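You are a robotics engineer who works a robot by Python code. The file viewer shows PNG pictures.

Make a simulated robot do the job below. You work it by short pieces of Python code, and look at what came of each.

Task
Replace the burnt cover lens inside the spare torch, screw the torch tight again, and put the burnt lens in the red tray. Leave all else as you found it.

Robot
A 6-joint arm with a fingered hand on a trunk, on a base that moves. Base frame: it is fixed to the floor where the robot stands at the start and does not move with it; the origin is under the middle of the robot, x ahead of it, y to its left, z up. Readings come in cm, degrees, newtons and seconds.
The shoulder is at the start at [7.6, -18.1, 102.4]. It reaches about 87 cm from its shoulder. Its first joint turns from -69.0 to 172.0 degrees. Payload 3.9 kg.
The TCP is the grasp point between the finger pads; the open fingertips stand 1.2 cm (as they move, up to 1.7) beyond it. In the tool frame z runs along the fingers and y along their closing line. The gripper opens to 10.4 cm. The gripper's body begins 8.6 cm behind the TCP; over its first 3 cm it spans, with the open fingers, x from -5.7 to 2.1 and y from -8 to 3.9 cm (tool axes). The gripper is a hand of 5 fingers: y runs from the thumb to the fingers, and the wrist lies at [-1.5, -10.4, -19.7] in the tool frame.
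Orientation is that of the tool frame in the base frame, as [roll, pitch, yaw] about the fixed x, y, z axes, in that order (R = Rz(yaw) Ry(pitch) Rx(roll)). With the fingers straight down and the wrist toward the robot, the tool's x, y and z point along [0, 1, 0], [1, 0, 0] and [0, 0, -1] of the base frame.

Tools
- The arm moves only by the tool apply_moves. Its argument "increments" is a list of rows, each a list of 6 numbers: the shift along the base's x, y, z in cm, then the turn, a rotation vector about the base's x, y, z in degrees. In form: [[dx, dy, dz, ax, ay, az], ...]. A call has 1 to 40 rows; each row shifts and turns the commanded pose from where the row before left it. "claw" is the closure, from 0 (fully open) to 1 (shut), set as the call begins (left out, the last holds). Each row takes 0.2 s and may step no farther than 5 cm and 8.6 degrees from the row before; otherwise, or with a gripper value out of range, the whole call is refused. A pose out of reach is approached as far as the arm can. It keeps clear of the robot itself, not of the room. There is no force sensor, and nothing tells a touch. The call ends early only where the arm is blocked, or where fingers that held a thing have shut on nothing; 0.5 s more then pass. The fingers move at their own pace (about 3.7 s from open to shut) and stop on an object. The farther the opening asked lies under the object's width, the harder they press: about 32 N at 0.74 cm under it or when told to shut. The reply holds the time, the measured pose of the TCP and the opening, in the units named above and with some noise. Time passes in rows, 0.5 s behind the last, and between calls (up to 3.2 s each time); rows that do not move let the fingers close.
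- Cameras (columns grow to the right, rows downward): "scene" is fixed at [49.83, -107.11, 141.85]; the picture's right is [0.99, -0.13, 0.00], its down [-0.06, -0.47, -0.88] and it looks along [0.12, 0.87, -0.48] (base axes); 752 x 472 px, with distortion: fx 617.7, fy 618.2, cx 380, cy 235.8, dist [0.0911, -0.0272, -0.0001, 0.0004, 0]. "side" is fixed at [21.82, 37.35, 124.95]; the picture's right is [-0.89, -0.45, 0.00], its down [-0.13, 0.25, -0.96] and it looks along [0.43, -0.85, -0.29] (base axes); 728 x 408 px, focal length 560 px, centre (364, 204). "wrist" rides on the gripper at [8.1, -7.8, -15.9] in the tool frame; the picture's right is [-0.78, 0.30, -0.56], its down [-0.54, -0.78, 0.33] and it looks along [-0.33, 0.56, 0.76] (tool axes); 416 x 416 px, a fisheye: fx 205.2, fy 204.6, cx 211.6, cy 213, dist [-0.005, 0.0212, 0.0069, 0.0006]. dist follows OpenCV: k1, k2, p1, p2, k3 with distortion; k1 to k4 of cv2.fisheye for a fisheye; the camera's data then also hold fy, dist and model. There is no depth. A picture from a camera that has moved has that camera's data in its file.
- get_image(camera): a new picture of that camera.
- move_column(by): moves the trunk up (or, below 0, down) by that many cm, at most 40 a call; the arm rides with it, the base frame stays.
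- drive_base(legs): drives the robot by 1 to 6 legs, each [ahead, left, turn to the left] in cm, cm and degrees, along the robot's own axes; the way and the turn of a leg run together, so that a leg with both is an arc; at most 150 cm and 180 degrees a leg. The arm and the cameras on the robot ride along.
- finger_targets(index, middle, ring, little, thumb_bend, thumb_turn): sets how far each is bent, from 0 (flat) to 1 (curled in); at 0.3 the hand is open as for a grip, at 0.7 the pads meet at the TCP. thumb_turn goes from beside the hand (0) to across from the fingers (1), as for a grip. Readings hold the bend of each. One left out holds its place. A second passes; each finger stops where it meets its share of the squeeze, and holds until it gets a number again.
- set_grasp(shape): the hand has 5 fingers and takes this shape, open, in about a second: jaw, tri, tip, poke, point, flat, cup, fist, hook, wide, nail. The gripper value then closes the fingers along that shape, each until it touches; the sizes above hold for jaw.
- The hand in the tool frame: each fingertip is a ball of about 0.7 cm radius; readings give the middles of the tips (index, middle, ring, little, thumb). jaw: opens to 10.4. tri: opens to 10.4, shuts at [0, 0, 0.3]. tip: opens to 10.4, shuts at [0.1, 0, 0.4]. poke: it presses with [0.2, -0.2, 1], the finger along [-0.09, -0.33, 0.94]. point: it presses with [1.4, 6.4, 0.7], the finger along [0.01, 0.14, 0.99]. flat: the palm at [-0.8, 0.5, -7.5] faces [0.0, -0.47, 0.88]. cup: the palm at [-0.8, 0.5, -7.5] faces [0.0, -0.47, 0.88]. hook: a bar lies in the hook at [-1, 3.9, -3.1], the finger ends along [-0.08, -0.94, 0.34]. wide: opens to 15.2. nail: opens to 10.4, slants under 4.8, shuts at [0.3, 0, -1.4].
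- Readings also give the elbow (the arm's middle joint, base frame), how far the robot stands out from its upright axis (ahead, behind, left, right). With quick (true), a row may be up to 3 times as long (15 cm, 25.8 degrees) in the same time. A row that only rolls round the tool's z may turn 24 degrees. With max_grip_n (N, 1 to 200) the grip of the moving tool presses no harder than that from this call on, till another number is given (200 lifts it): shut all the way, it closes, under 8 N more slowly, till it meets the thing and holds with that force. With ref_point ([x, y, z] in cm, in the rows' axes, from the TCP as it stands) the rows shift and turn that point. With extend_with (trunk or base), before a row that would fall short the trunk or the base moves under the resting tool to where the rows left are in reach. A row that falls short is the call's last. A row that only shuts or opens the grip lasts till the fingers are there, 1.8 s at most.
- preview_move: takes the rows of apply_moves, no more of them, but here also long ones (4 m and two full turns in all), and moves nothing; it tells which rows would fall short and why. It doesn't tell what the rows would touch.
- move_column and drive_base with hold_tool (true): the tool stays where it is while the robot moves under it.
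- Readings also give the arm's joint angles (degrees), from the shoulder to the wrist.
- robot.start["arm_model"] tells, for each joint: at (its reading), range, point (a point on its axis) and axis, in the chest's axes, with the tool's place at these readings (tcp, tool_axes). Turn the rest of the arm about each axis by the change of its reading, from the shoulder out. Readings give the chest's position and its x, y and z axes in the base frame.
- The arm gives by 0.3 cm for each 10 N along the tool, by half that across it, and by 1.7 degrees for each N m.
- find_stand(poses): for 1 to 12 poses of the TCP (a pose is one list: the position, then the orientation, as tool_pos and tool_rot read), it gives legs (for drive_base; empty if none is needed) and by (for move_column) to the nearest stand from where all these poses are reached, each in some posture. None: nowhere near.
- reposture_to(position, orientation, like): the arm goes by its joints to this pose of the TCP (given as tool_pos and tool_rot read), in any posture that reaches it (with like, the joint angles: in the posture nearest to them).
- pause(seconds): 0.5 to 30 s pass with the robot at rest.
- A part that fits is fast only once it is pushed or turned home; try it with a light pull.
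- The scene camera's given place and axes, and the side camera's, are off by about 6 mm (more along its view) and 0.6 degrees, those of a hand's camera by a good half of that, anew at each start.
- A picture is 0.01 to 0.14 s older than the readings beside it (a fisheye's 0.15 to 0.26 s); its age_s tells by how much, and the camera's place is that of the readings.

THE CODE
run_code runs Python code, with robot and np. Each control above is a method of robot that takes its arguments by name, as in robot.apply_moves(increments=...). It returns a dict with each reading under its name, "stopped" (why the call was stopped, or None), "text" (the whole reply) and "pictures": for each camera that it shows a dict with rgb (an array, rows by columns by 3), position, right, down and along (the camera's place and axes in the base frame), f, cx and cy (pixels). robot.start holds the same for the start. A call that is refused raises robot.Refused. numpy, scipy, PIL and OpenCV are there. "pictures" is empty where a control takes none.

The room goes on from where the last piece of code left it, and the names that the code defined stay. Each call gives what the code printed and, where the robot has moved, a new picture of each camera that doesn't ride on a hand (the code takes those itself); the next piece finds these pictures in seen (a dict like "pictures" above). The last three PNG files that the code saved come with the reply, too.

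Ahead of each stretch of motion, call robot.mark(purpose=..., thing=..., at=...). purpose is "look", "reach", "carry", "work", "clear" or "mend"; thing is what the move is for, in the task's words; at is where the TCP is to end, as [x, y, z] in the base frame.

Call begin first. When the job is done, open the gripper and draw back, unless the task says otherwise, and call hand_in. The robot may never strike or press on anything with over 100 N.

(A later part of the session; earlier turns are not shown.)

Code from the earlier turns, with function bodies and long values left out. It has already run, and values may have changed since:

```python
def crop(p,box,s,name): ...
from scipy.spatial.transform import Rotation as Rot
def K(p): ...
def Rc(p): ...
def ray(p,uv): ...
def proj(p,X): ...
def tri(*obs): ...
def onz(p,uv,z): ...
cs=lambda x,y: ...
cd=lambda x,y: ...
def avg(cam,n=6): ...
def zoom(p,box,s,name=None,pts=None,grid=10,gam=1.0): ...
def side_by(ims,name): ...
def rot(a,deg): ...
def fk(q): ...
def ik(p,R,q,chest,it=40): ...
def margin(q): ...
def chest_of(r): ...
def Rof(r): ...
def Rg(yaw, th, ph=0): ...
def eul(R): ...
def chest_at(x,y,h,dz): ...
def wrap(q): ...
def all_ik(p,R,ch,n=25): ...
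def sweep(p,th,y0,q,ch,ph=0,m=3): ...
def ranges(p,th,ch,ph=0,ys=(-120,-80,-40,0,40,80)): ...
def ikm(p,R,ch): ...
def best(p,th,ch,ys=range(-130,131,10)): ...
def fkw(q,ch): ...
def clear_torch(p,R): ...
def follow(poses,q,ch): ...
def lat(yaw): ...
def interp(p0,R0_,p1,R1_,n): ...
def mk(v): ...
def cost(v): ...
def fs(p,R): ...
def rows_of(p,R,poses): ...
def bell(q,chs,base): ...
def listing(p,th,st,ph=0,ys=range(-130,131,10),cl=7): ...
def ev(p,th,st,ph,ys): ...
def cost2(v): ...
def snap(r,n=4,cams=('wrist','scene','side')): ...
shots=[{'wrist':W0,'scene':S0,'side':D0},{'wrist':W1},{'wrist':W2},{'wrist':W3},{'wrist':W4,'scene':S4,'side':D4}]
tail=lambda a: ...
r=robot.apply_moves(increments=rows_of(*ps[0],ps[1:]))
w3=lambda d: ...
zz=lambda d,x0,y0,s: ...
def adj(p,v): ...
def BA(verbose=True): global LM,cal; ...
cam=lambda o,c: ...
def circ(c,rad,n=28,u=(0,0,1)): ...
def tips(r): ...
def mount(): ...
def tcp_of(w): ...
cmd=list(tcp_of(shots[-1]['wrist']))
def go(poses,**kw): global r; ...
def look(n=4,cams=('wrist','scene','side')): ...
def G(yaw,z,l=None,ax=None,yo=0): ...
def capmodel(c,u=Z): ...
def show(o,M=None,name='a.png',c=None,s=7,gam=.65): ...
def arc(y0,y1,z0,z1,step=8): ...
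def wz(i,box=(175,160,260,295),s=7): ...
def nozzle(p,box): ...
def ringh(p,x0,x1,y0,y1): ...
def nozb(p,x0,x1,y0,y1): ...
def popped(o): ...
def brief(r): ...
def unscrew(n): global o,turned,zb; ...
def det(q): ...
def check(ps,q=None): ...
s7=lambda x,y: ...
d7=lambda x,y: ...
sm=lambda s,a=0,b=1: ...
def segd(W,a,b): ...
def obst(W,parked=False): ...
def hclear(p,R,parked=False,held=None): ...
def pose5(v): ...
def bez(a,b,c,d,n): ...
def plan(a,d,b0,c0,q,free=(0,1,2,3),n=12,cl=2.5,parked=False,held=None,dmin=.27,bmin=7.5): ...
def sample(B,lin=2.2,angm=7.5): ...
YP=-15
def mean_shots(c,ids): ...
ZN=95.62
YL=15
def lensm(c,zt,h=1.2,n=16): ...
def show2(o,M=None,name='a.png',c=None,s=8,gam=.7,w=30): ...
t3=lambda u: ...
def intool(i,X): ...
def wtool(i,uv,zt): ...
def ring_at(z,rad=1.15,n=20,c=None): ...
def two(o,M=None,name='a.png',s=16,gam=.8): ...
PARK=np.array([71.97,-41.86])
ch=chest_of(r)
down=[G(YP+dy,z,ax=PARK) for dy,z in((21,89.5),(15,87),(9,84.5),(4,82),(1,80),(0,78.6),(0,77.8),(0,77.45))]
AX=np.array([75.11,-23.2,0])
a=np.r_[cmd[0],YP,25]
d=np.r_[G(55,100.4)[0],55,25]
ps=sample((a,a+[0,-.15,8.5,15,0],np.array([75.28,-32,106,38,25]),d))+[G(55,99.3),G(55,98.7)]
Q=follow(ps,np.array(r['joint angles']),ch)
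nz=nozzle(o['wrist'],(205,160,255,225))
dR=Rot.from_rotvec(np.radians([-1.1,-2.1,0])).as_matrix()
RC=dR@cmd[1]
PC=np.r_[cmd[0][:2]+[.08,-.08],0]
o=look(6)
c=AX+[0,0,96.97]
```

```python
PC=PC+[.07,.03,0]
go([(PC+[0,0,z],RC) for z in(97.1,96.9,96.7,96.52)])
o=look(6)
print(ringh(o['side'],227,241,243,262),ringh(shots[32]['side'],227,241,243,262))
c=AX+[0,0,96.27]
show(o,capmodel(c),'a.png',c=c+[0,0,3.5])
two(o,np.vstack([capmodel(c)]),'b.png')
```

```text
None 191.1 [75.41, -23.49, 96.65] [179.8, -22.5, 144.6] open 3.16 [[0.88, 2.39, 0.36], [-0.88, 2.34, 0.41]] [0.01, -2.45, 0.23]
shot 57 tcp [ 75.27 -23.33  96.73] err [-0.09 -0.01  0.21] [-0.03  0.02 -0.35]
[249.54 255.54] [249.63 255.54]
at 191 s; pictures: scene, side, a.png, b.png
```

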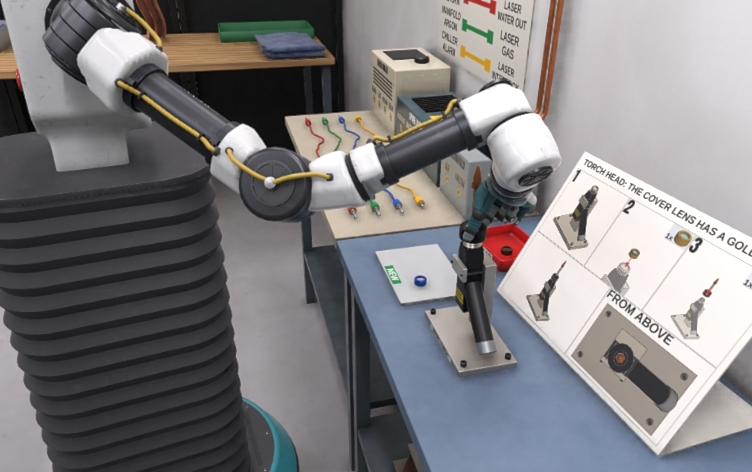

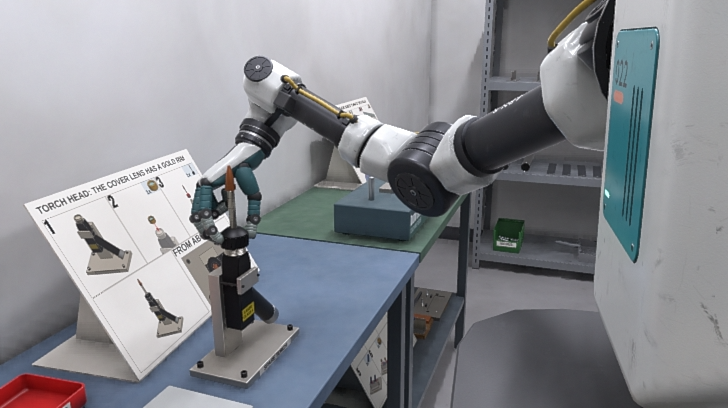

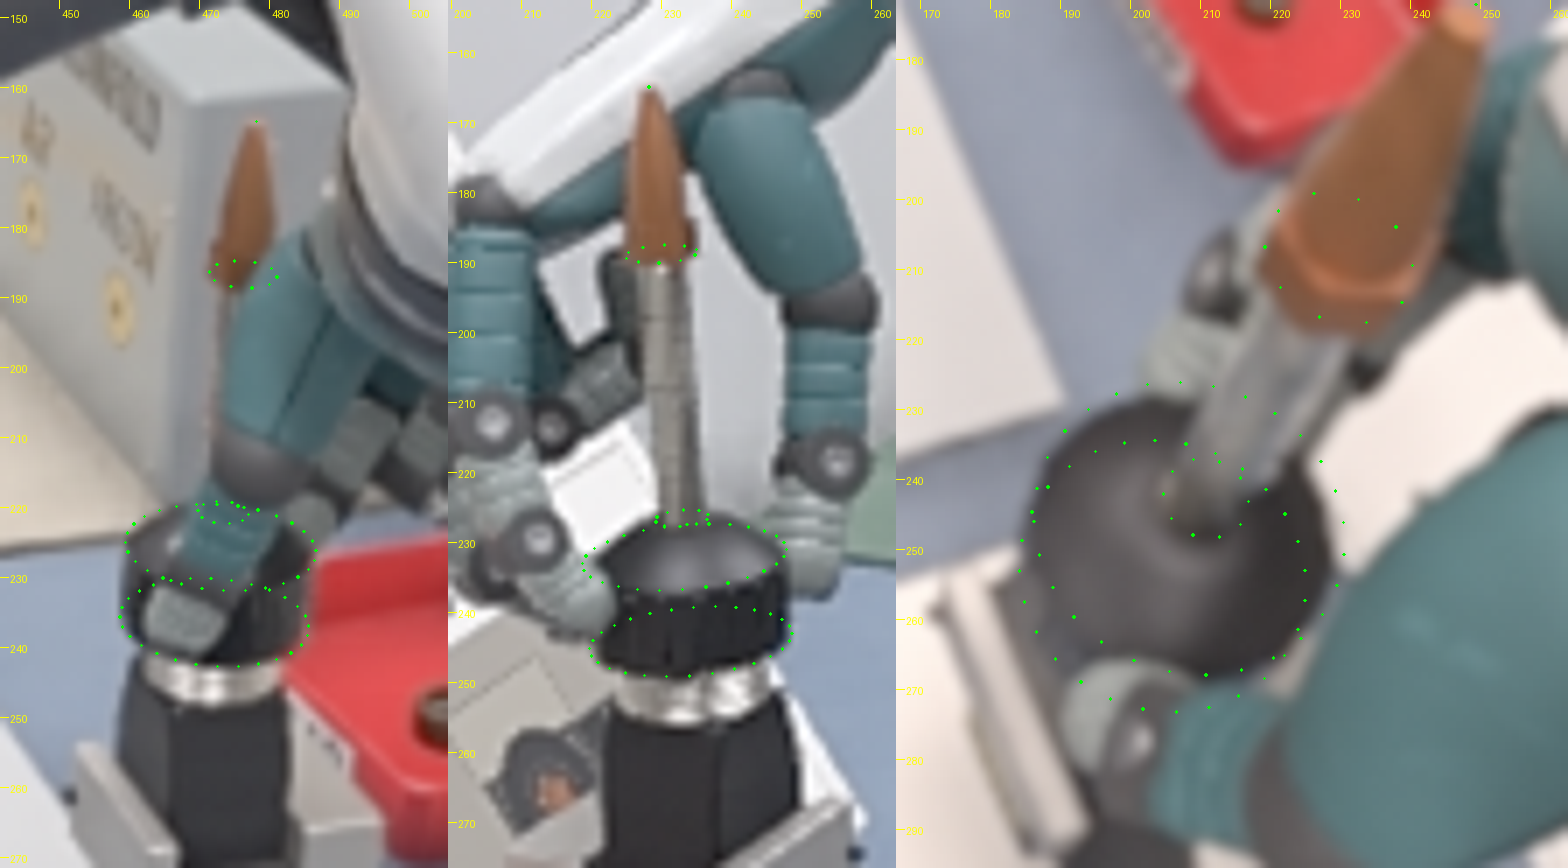

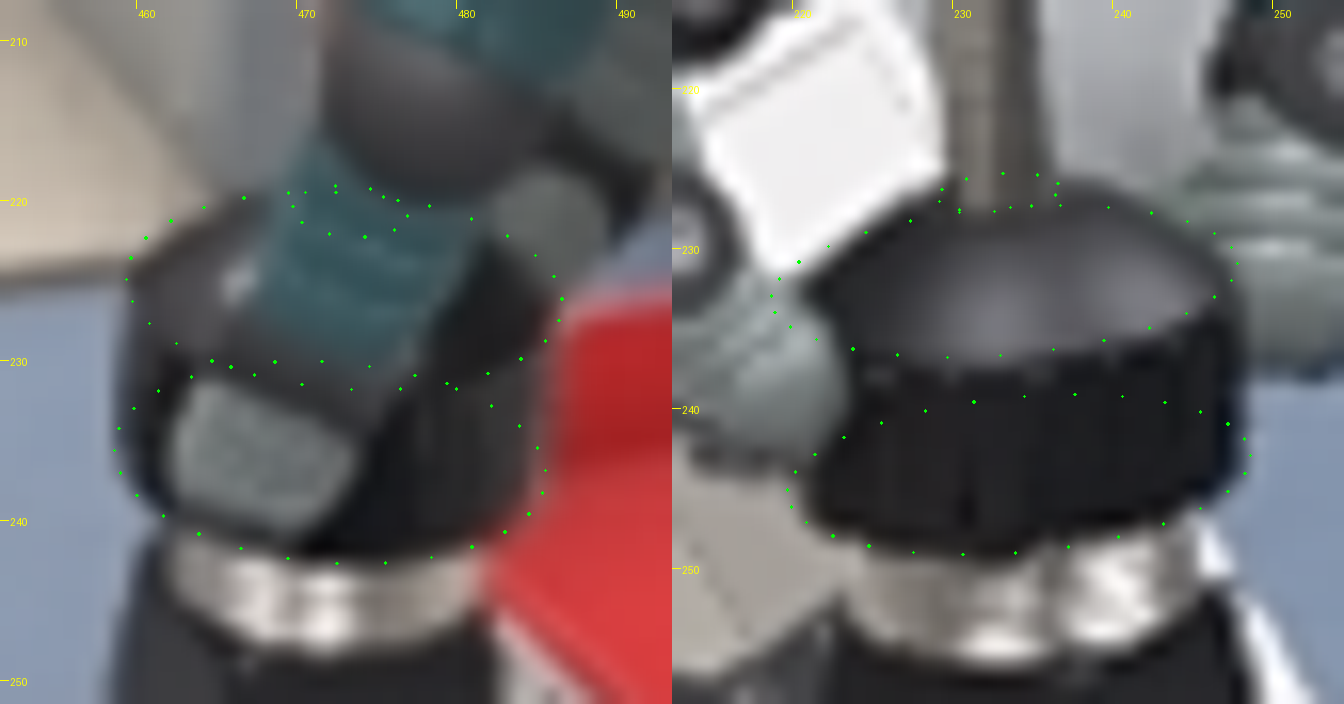

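```python
robot.mark(purpose='work',thing='nozzle cap of the spare torch',at=[float(v) for v in G(-100,96.4)[0]])
p0,R0c=cmd[0].copy(),cmd[1].copy();ps=[]
for s in np.linspace(0,1,22)[1:]:
    Rz=rot([0,0,1],-153*s);ps.append((AX+Rz@((p0-AX)*[1-.3*s,1-.3*s,1])-[0,0,.17*min(1,s*8)+.04*s],Rz@R0c))
go(ps)
o=look(6);back=153
print(ringh(o['side'],227,241,245,262),ringh(o['scene'],466,476,237,253),nozzle(o['scene'],(468,155,486,196)))
for i in (11,14,17,20,23,26,29):print(i,nozzle(shots[i]['scene'],(468,155,486,196)))
side_by([wz(-2),wz(-1)],'a.png')
c=AX+[0,0,96.24]
show(o,capmodel(c),'b.png',c=c+[0,0,3.5])
```

```text
None 195.7 [74.92, -23.11, 96.65] [179.7, -22.6, -8.4] open 3.12 [[0.88, 2.39, 0.36], [-0.88, 2.34, 0.41]] [0.12, -2.53, 0.38]
shot 58 tcp [ 74.72 -23.27  96.81] err [-0.2  -0.06  0.5 ] [-0.02  0.24 -0.5 ]
[249.53 255.47] [243.54 247.56] [476.94 179.4 ]
11 [476.79 181.48]
14 [476.76 181.01]
17 [476.8 181. ]
20 [476.88 180.6 ]
23 [476.8  180.29]
26 [476.92 180.06]
29 [476.8  179.78]
at 196 s; pictures: scene, side, a.png, b.png
```

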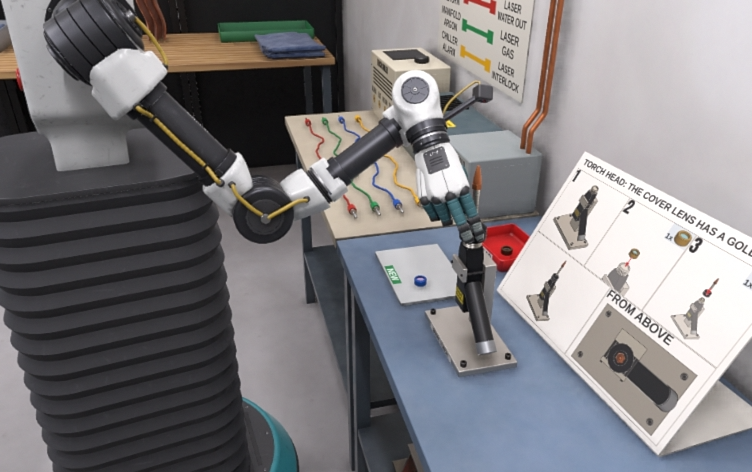

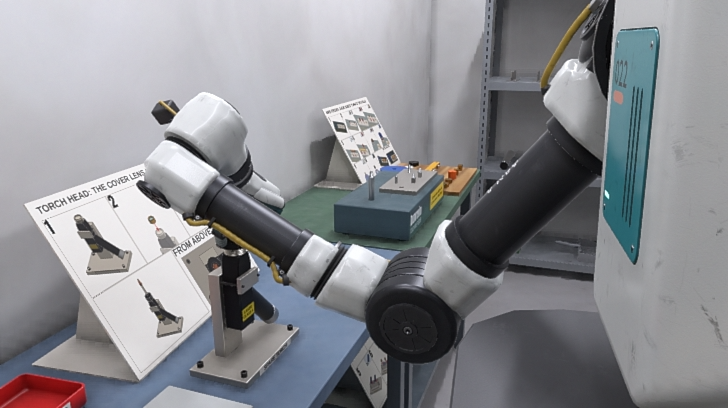

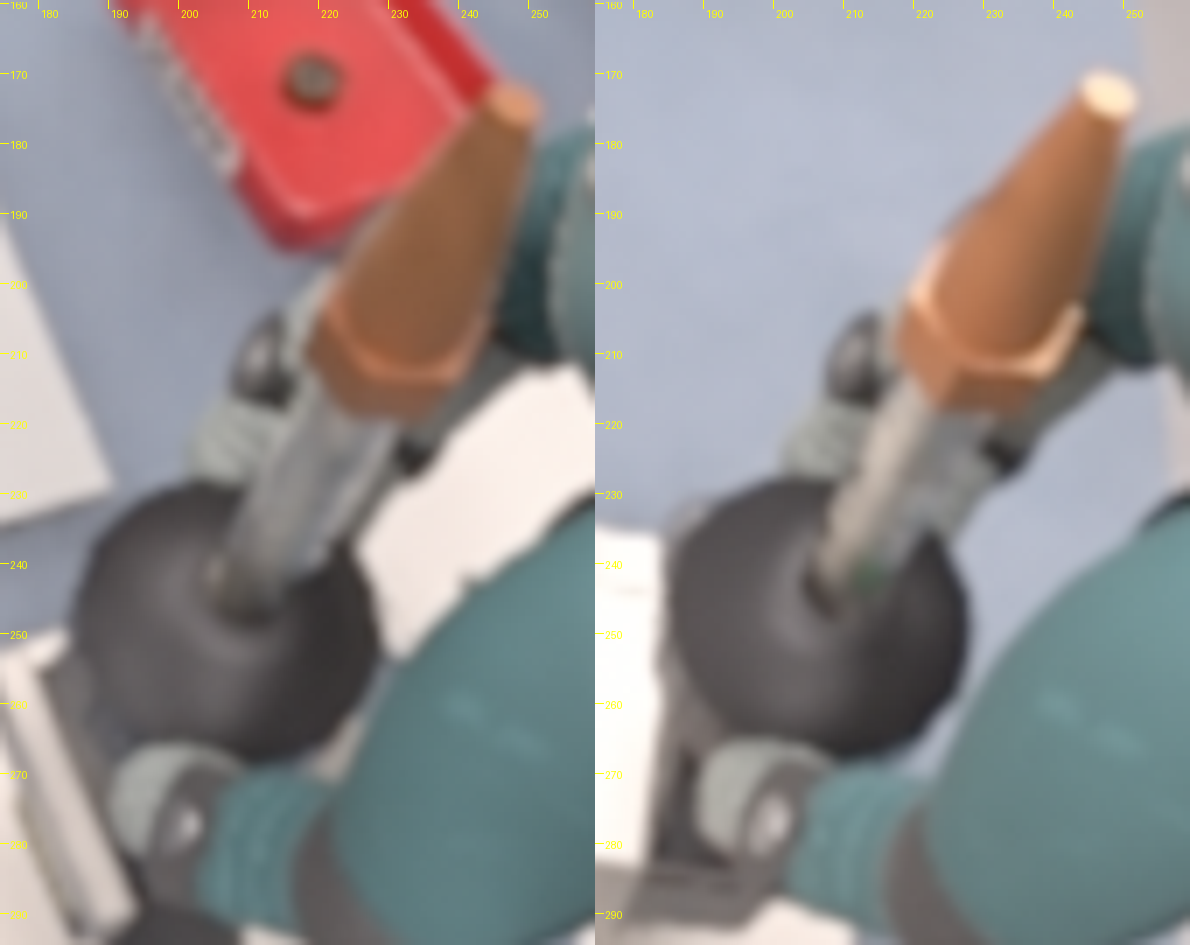

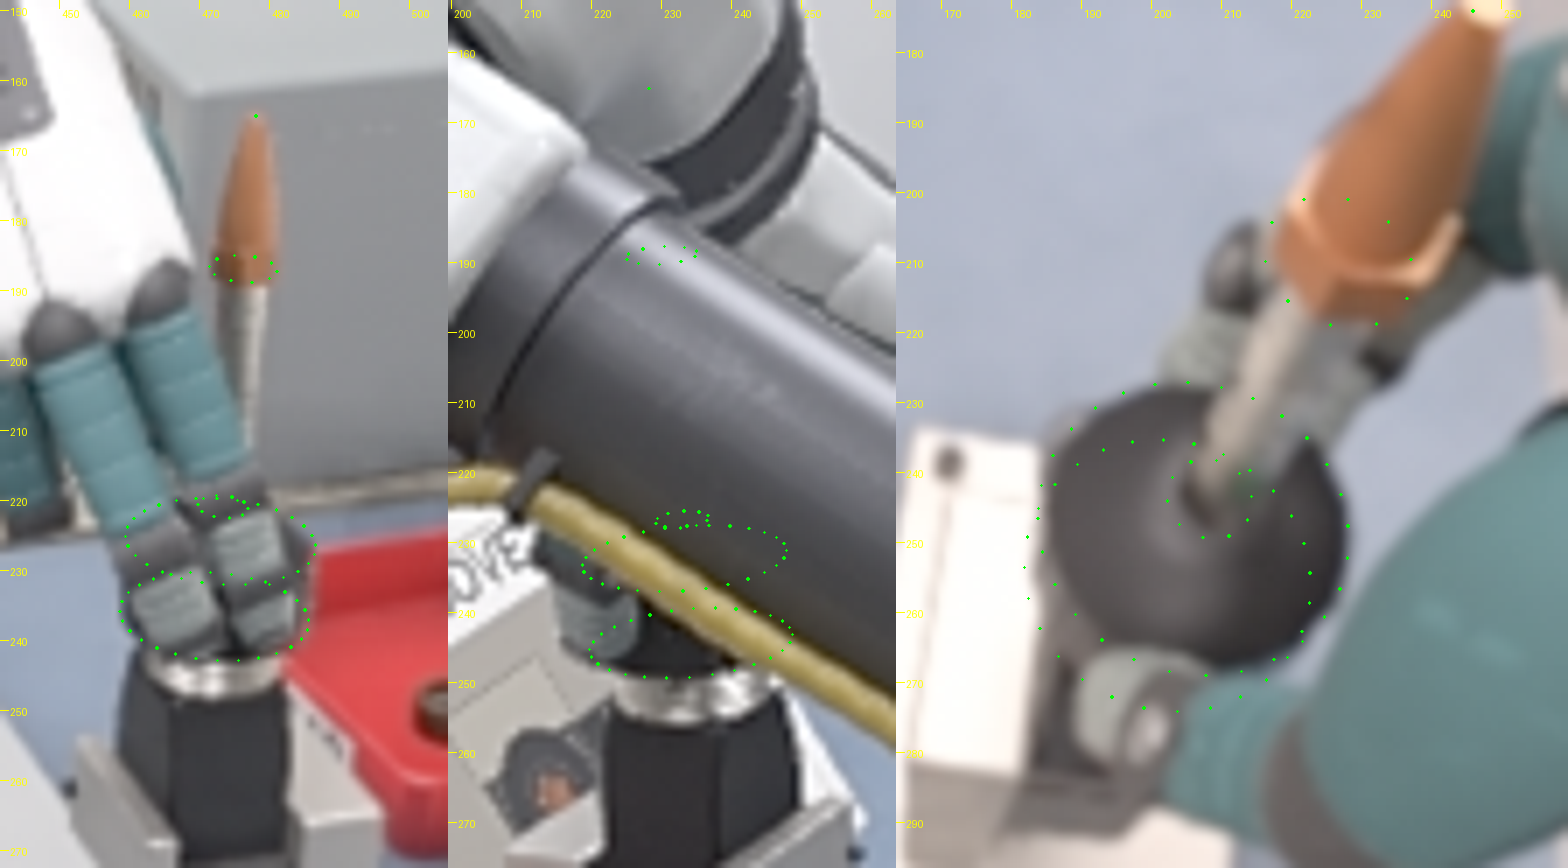

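```python
def arc_from(y0,y1,z1,step=8.4):
    n=int(np.ceil(abs(y1-y0)/step));p,R=G(y0,cmd[0][2]);dp=cmd[0]-p;dr=Rot.from_matrix(cmd[1]@R.T).as_rotvec();z0=cmd[0][2];out=[]
    for s in np.linspace(0,1,n+1)[1:]:
        p,R=G(y0+(y1-y0)*s,z0+(z1-z0)*s);k=max(0,1-3*s);out.append((p+dp*k,Rot.from_rotvec(dr*k).as_matrix()@R))
    return out
yaw=-98
def screw(n,grip=25,press=.1,end=-100):
    global back,o,yaw
    for k in range(n):
        zb=95.88+max(0,1440-back)/3600+.22
        go([tuple(cmd)],claw=.47)
        go(arc_from(yaw,55,zb))
        go([tuple(cmd)],claw=1,max_grip_n=grip)
        o=look(4);print('   back',back,'edge',ringh(o['side'],227,241,243,262)[0].round(2),'expected',round(251.7-.00152*(1440-back),2))
        go(arc(55,end,zb,zb-press,8.4));back+=55-end;yaw=end
        o=look(4);print('   back',back,'nozzle',nozzle(o['scene'],(468,155,486,196)),'expected',round(181.7-.0018*(1440-back),2))
screw(2,press=.18)
side_by([wz(-2),wz(-1)],'a.png')
```

```text
None 197.0 [74.87, -23.41, 96.5] [179.8, -22.4, -8.3] open 5.56 [[0.94, 3.47, 0.4], [-0.86, 3.46, 0.36]] [0.02, -3.6, 0.4]
None 201.3 [75.31, -23.44, 96.63] [179.9, -25.2, 144.8] open 5.55 [[0.94, 3.47, 0.4], [-0.86, 3.46, 0.36]] [0.02, -3.6, 0.4]
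None 203.0 [75.31, -23.34, 96.77] [180.0, -25.0, 144.6] open 2.96 [[0.86, 2.33, 0.37], [-0.99, 2.24, 0.4]] [0.04, -2.53, 0.35]
shot 59 tcp [ 75.32 -23.2   96.79] err [0.12 0.07 0.34] [ 0.14  0.04 -0.38]
   back 153 edge 249.68 expected 249.74
None 207.3 [75.1, -23.36, 96.6] [179.7, -25.1, -10.6] open 2.86 [[0.98, 2.29, 0.42], [-0.75, 2.25, 0.43]] [0.17, -2.51, 0.3]
shot 60 tcp [ 74.93 -23.34  96.65] err [-0.06 -0.16  0.37] [-0.23  0.1  -0.7 ]
   back 308 nozzle [476.93 179.78] expected 179.66
None 208.8 [75.05, -23.32, 96.45] [179.9, -24.8, -10.4] open 5.57 [[0.93, 3.5, 0.38], [-0.91, 3.48, 0.48]] [0.03, -3.6, 0.36]
None 213.2 [75.25, -23.31, 96.81] [-179.8, -24.9, 144.6] open 5.55 [[0.93, 3.5, 0.38], [-0.91, 3.48, 0.48]] [0.03, -3.6, 0.36]
None 214.9 [75.26, -23.3, 96.78] [-179.9, -25.0, 144.8] open 3.21 [[0.83, 2.32, 0.39], [-1.03, 2.42, 0.31]] [-0.01, -2.6, 0.27]
shot 61 tcp [ 75.38 -23.28  96.71] err [ 0.17 -0.01  0.3 ] [-0.08  0.03 -0.09]
   back 308 edge 249.95 expected 249.98
None 219.1 [75.0, -23.23, 96.54] [179.8, -25.1, -10.5] open 3.1 [[0.83, 2.32, 0.39], [-0.78, 2.39, 0.29]] [0.15, -2.53, 0.31]
shot 62 tcp [ 74.99 -23.27  96.59] err [ 0.   -0.09  0.36] [-0.12  0.05 -0.51]
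   back 463 nozzle [476.79 179.86] expected 179.94
at 219 s; pictures: scene, side, a.png
```

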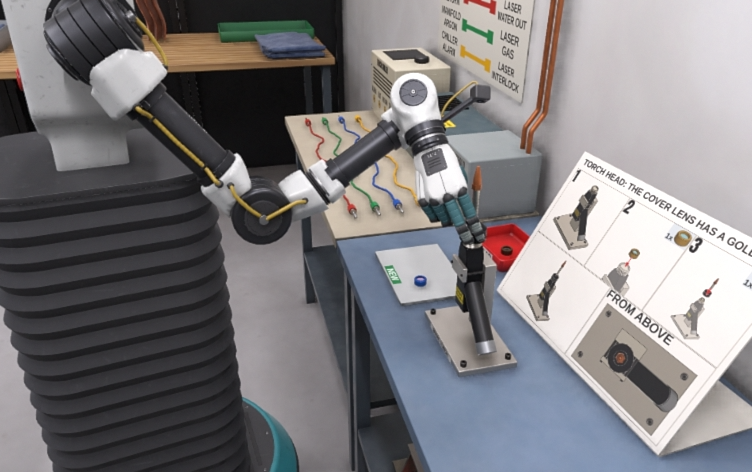

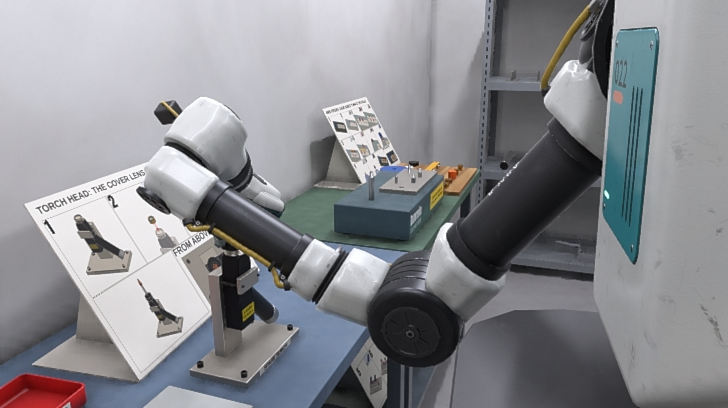

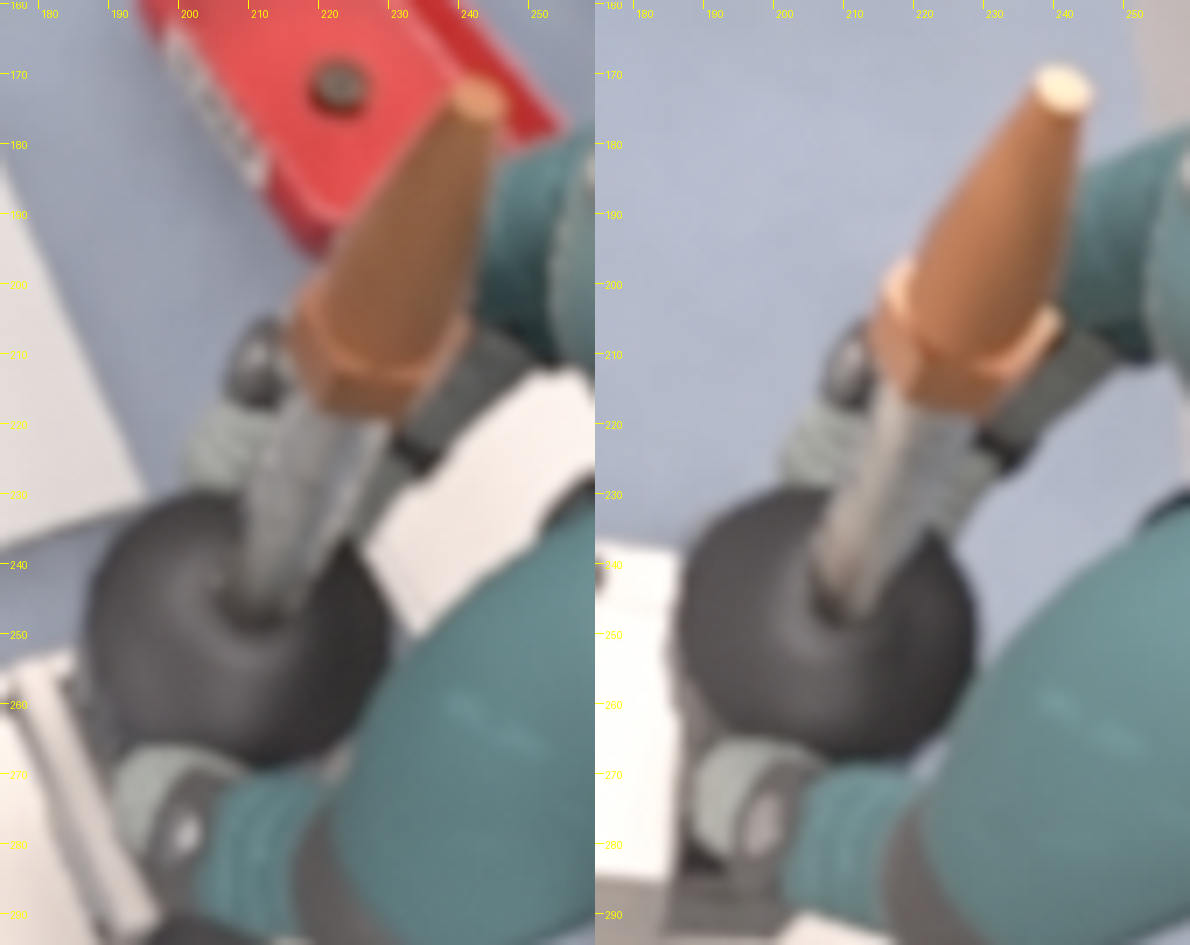

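```python
screw(5,press=.05)
side_by([wz(i,(205,160,255,230),5) for i in range(-6,0)],'a.png')
```

```text
None 220.4 [75.06, -23.18, 96.45] [180.0, -24.8, -10.2] open 5.53 [[0.87, 3.52, 0.36], [-0.77, 3.47, 0.32]] [0.04, -3.57, 0.34]
None 224.7 [75.34, -23.24, 96.67] [180.0, -25.1, 144.7] open 5.55 [[0.79, 3.53, 0.46], [-0.83, 3.39, 0.41]] [0.01, -3.44, 0.29]
None 226.2 [75.29, -23.25, 96.62] [-179.9, -25.1, 144.6] open 3.11 [[0.96, 2.38, 0.41], [-0.77, 2.31, 0.29]] [0.02, -2.5, 0.26]
shot 63 tcp [ 75.24 -23.16  96.68] err [0.03 0.1  0.31] [ 0.01  0.07 -0.55]
   back 463 edge 250.17 expected 250.21
None 230.4 [75.25, -23.33, 96.62] [179.8, -25.2, -10.4] open 2.91 [[0.99, 2.25, 0.36], [-0.83, 2.36, 0.41]] [0.09, -2.45, 0.27]
shot 64 tcp [ 75.03 -23.21  96.5 ] err [ 0.04 -0.03  0.18] [-0.26 -0.18 -0.4 ]
   back 618 nozzle [476.89 180.26] expected 180.22
None 231.7 [75.05, -23.25, 96.81] [-179.9, -25.0, -10.3] open 5.54 [[0.89, 3.49, 0.42], [-0.79, 3.5, 0.36]] [0.05, -3.57, 0.31]
None 236.3 [75.21, -23.31, 96.66] [-179.9, -25.0, 144.5] open 5.53 [[0.89, 3.49, 0.42], [-0.79, 3.5, 0.36]] [0.05, -3.57, 0.31]
None 238.0 [75.19, -23.31, 96.66] [180.0, -25.1, 144.5] open 2.99 [[0.94, 2.36, 0.37], [-0.99, 2.3, 0.4]] [0.05, -2.47, 0.31]
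shot 65 tcp [ 75.21 -23.25  96.66] err [-0.    0.02  0.33] [ 0.09 -0.04 -0.38]
   back 618 edge 250.35 expected 250.45
None 242.2 [75.1, -23.26, 96.65] [179.9, -25.2, -10.5] open 2.97 [[0.94, 2.36, 0.37], [-0.9, 2.31, 0.36]] [0.05, -2.47, 0.31]
shot 66 tcp [ 75.07 -23.29  96.67] err [ 0.08 -0.11  0.39] [-0.07 -0.05 -0.4 ]
   back 773 nozzle [476.79 180.53] expected 180.5
None 243.5 [75.01, -23.25, 96.9] [-179.9, -25.0, -10.2] open 5.55 [[0.82, 3.5, 0.4], [-0.95, 3.54, 0.44]] [0.01, -3.63, 0.38]
None 247.8 [75.4, -23.2, 96.73] [-179.9, -25.0, 144.7] open 5.55 [[0.82, 3.5, 0.4], [-0.95, 3.54, 0.44]] [0.01, -3.63, 0.38]
None 249.5 [75.36, -23.24, 96.77] [179.9, -25.0, 144.8] open 3.27 [[0.78, 2.32, 0.33], [-0.98, 2.36, 0.28]] [-0.05, -2.63, 0.39]
shot 67 tcp [ 75.34 -23.18  96.71] err [0.13 0.09 0.42] [ 0.1   0.07 -0.37]
   back 773 edge 250.71 expected 250.69
None 253.8 [75.15, -23.32, 96.74] [180.0, -25.0, -10.5] open 3.18 [[0.92, 2.42, 0.39], [-0.91, 2.35, 0.4]] [0.15, -2.47, 0.29]
shot 68 tcp [ 74.96 -23.26  96.6 ] err [-0.03 -0.08  0.37] [-0.07 -0.03 -0.44]
   back 928 nozzle [476.88 180.71] expected 180.78
None 255.3 [75.1, -23.27, 96.77] [180.0, -24.9, -10.3] open 5.53 [[0.9, 3.5, 0.37], [-0.95, 3.58, 0.4]] [0.0, -3.64, 0.32]
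None 259.5 [75.39, -23.21, 96.76] [179.9, -25.1, 144.7] open 5.53 [[0.9, 3.5, 0.37], [-0.95, 3.58, 0.4]] [0.0, -3.64, 0.32]
None 261.0 [75.28, -23.26, 96.64] [179.8, -25.2, 144.5] open 3.13 [[0.92, 2.29, 0.38], [-0.94, 2.33, 0.38]] [0.02, -2.44, 0.3]
shot 69 tcp [ 75.23 -23.21  96.75] err [0.03 0.06 0.51] [ 0.15 -0.03 -0.51]
   back 928 edge 250.94 expected 250.92
None 265.2 [75.02, -23.25, 96.68] [180.0, -25.0, -10.7] open 3.01 [[0.92, 2.29, 0.38], [-0.83, 2.32, 0.39]] [0.14, -2.5, 0.26]
shot 70 tcp [ 75.15 -23.27  96.74] err [ 0.16 -0.09  0.55] [-0.02 -0.06 -0.51]
   back 1083 nozzle [476.8 181.2] expected 181.06
None 266.5 [75.0, -23.21, 96.65] [-179.8, -24.9, -10.4] open 5.53 [[0.9, 3.52, 0.38], [-0.83, 3.47, 0.36]] [-0.02, -3.63, 0.28]
None 270.8 [75.15, -23.2, 96.76] [-179.7, -25.0, 144.7] open 5.5 [[0.9, 3.52, 0.38], [-0.81, 3.44, 0.44]] [0.01, -3.47, 0.27]
None 272.5 [75.13, -23.23, 96.73] [-179.8, -25.1, 144.5] open 3.34 [[0.95, 2.28, 0.45], [-0.87, 2.42, 0.42]] [0.03, -2.59, 0.38]
shot 71 tcp [ 75.28 -23.2   96.69] err [0.07 0.07 0.5 ] [-0.2   0.11 -0.42]
   back 1083 edge 251.08 expected 251.16
None 276.7 [75.21, -23.27, 96.71] [179.9, -24.7, -10.3] open 3.02 [[0.95, 2.28, 0.45], [-0.87, 2.42, 0.42]] [0.12, -2.52, 0.28]
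shot 72 tcp [ 74.93 -23.29  96.69] err [-0.06 -0.11  0.54] [ 0.03  0.28 -0.27]
   back 1238 nozzle [476.73 181.16] expected 181.34
at 277 s; pictures: scene, side, a.png
```

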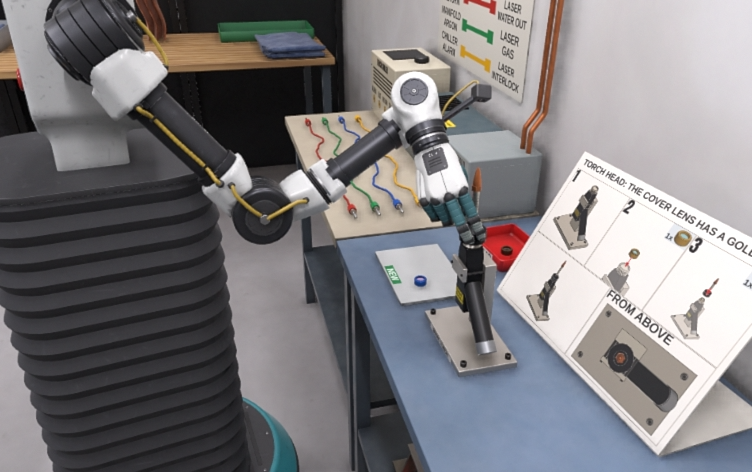

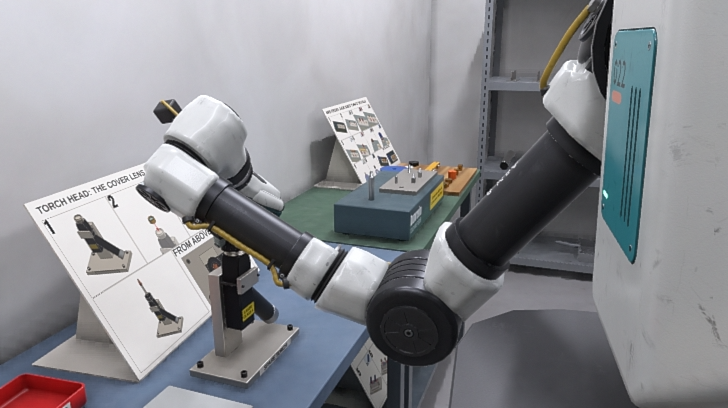

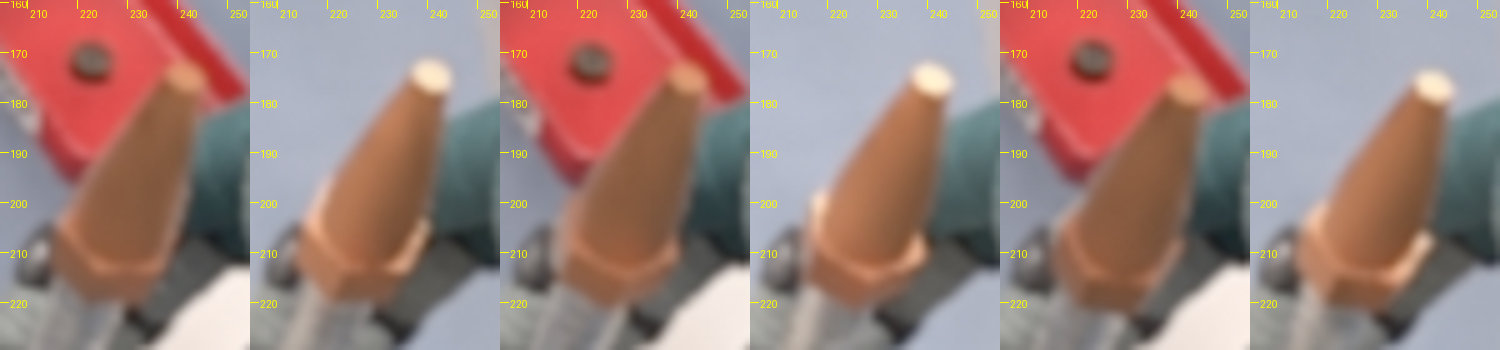

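```python
def regrip(zact):
    global o
    go([tuple(cmd)],claw=.47)
    o=look(1,('wrist',));cmd[0][2]=(tcp_of(o['wrist'])[0][2]+r['tool_pos'][2])/2
    go(arc_from(yaw,55,zact-.08))
    go([tuple(cmd)],claw=1,max_grip_n=40)
    o=look(6);print('   back',back,'edge',ringh(o['side'],227,241,243,262)[0].round(2))
regrip(96.3)
z=cmd[0][2]
go(arc(55,-100,z,z-.04,8.4));back+=155;yaw=-100
o=look(6);print(nozzle(o['scene'],(468,155,486,196)))
side_by([wz(-2),wz(-1)],'a.png')
```

```text
None 278.0 [75.0, -23.31, 96.72] [180.0, -24.7, -10.4] open 5.67 [[0.83, 3.43, 0.4], [-0.88, 3.54, 0.43]] [0.04, -3.58, 0.27]
shot 73 tcp [ 74.9  -23.15  96.72] err [-0.09  0.03  0.57] [ 0.04  0.26 -0.38]
None 282.4 [75.33, -23.44, 96.16] [-179.6, -24.8, 144.3] open 5.64 [[0.83, 3.43, 0.4], [-0.88, 3.54, 0.43]] [0.04, -3.58, 0.27]
None 284.1 [75.39, -23.42, 96.0] [-179.5, -25.2, 144.4] open 2.74 [[0.98, 2.12, 0.3], [-0.9, 2.43, 0.48]] [0.14, -2.53, 0.29]
shot 74 tcp [ 75.22 -23.28  96.16] err [ 0.01 -0.01 -0.06] [-0.21  0.28 -0.46]
   back 1238 edge 251.26
None 288.3 [75.03, -23.25, 96.16] [-179.9, -25.0, -10.4] open 2.54 [[0.98, 2.12, 0.3], [-0.86, 2.33, 0.41]] [0.14, -2.53, 0.29]
shot 75 tcp [ 74.92 -23.31  96.01] err [-0.07 -0.13 -0.17] [ 0.03 -0.06 -0.49]
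[476.79 181.6 ]
at 288 s; pictures: scene, side, a.png
```

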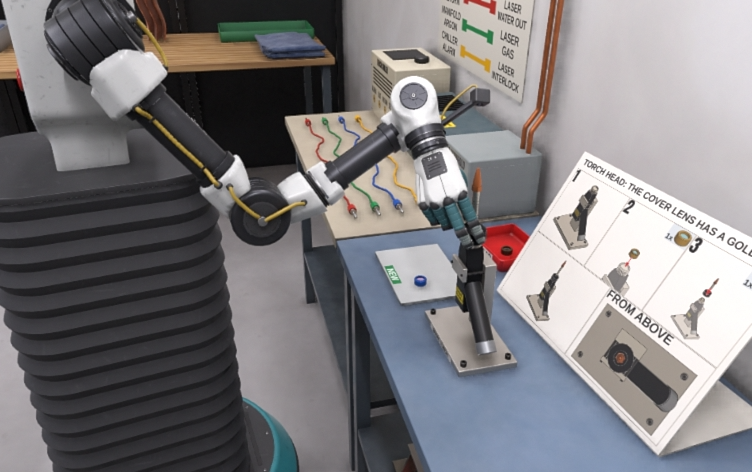

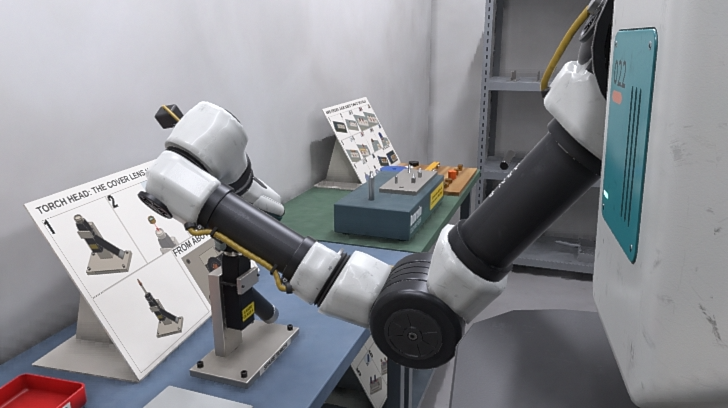

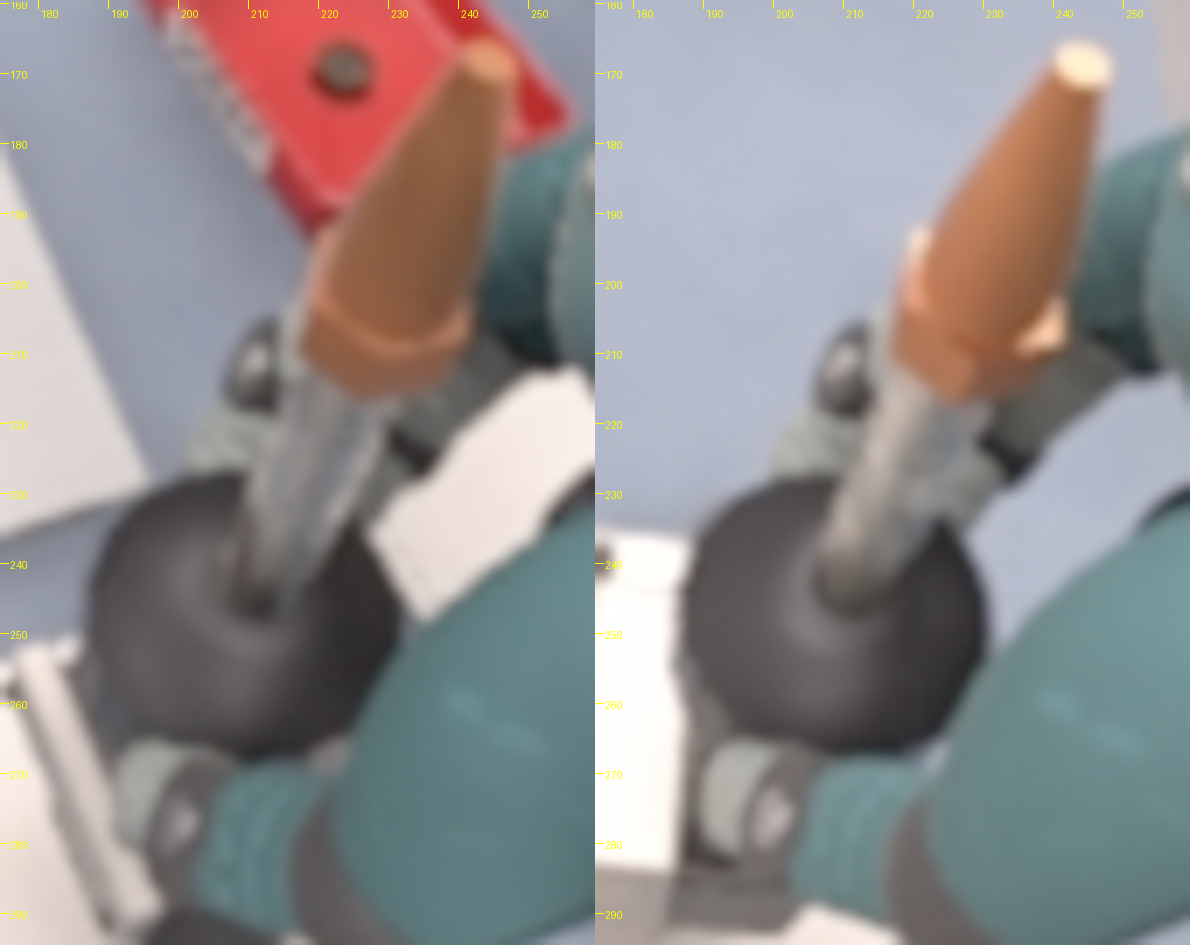

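```python
regrip(96.35)
z=cmd[0][2]
go(arc(55,15,z,z,7));back+=40;o=look(6)
go(arc(15,-10,z,z,5));back+=25;yaw=-10;o=look(6)
print(ringh(o['side'],227,241,243,262))
side_by([wz(i,(180,160,260,290),6) for i in(-3,-2,-1)],'a.png')
```

```text
None 289.6 [75.08, -23.09, 96.2] [-179.8, -24.9, -10.3] open 5.59 [[0.93, 3.52, 0.38], [-0.9, 3.53, 0.36]] [0.01, -3.65, 0.22]
shot 76 tcp [ 74.91 -23.15  96.15] err [-0.09  0.03 -0.03] [ 0.24  0.04 -0.24]
None 294.0 [75.18, -23.34, 96.13] [-179.8, -25.1, 144.8] open 5.58 [[0.93, 3.52, 0.38], [-0.9, 3.53, 0.36]] [0.01, -3.65, 0.22]
None 295.7 [75.18, -23.29, 96.12] [-179.9, -25.1, 144.7] open 2.83 [[0.72, 2.31, 0.45], [-1.04, 2.4, 0.35]] [0.0, -2.49, 0.32]
shot 77 tcp [ 75.14 -23.23  96.18] err [-0.07  0.03 -0.09] [-0.03  0.01 -0.31]
   back 1393 edge 251.53
None 297.3 [75.19, -23.31, 96.1] [179.9, -25.1, 104.9] open 2.72 [[0.72, 2.31, 0.45], [-0.85, 2.33, 0.4]] [0.1, -2.53, 0.34]
shot 78 tcp [ 75.18 -23.43  96.13] err [ 0.04 -0.12 -0.14] [ 0.19 -0.   -0.04]
None 298.7 [75.17, -23.32, 96.03] [179.9, -25.3, 80.0] open 2.82 [[0.8, 2.15, 0.36], [-0.85, 2.33, 0.4]] [-0.1, -2.55, 0.36]
shot 79 tcp [ 75.12 -23.17  96.04] err [ 0.03  0.15 -0.23] [ 0.22 -0.11  0.03]
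[251.84 255.54]
at 299 s; pictures: scene, side, a.png
```

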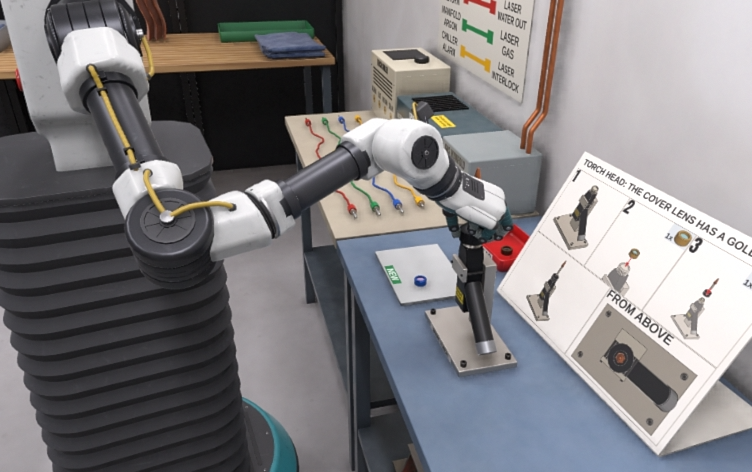

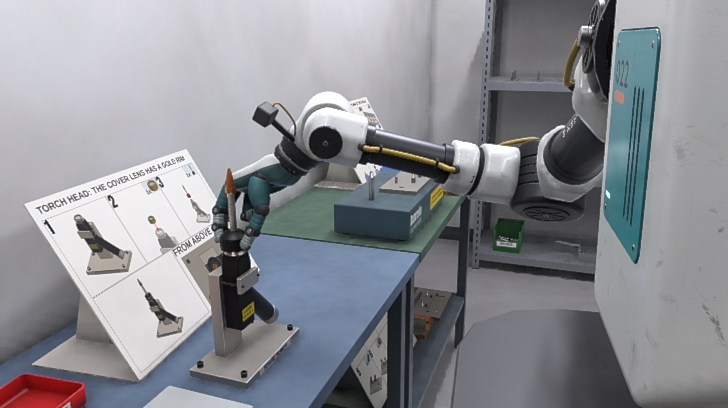

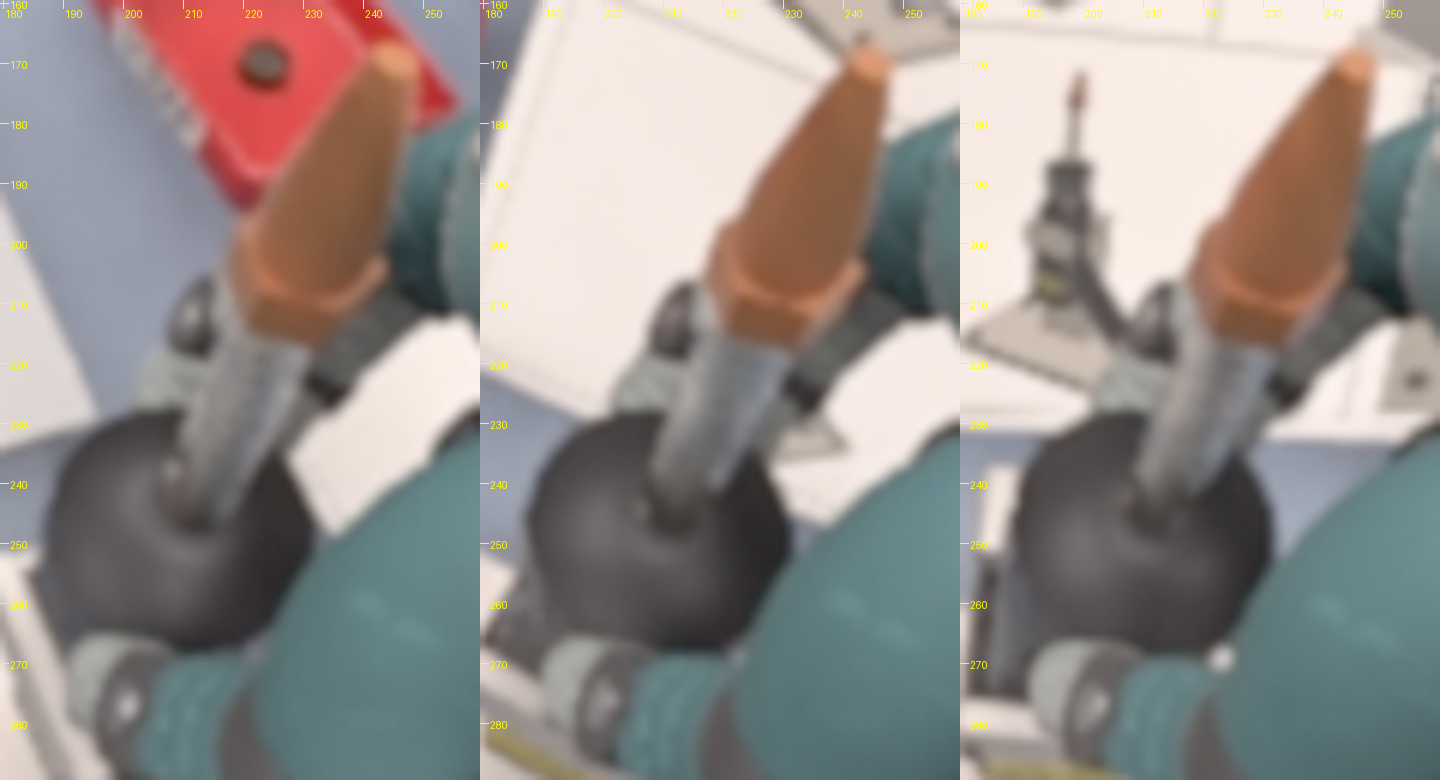

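```python
go(arc(-10,-35,z,z,5));back+=25;o=look(6)
go(arc(-35,-60,z,z,5));back+=25;yaw=-60;o=look(6)
print(back,ringh(o['side'],227,241,243,262))
side_by([wz(i,(180,160,260,290),6) for i in(-3,-2,-1)],'a.png')
```

```text
None 300.1 [75.15, -23.31, 96.03] [-179.3, -24.9, 54.5] open 2.73 [[1.04, 2.16, 0.29], [-0.79, 2.5, 0.46]] [-0.17, -2.4, 0.14]
shot 80 tcp [ 75.09 -23.22  95.99] err [ 0.05  0.07 -0.28] [ 0.38  0.45 -0.25]
None 301.4 [75.18, -23.29, 96.01] [-179.6, -24.7, 30.6] open 2.68 [[1.03, 2.19, 0.39], [-0.98, 2.56, 0.43]] [-0.17, -2.4, 0.14]
shot 81 tcp [ 75.19 -23.14  96.15] err [ 0.19  0.12 -0.12] [0.37 0.43 0.69]
1508 [252.52 255.23]
at 301 s; pictures: scene, side, a.png
```

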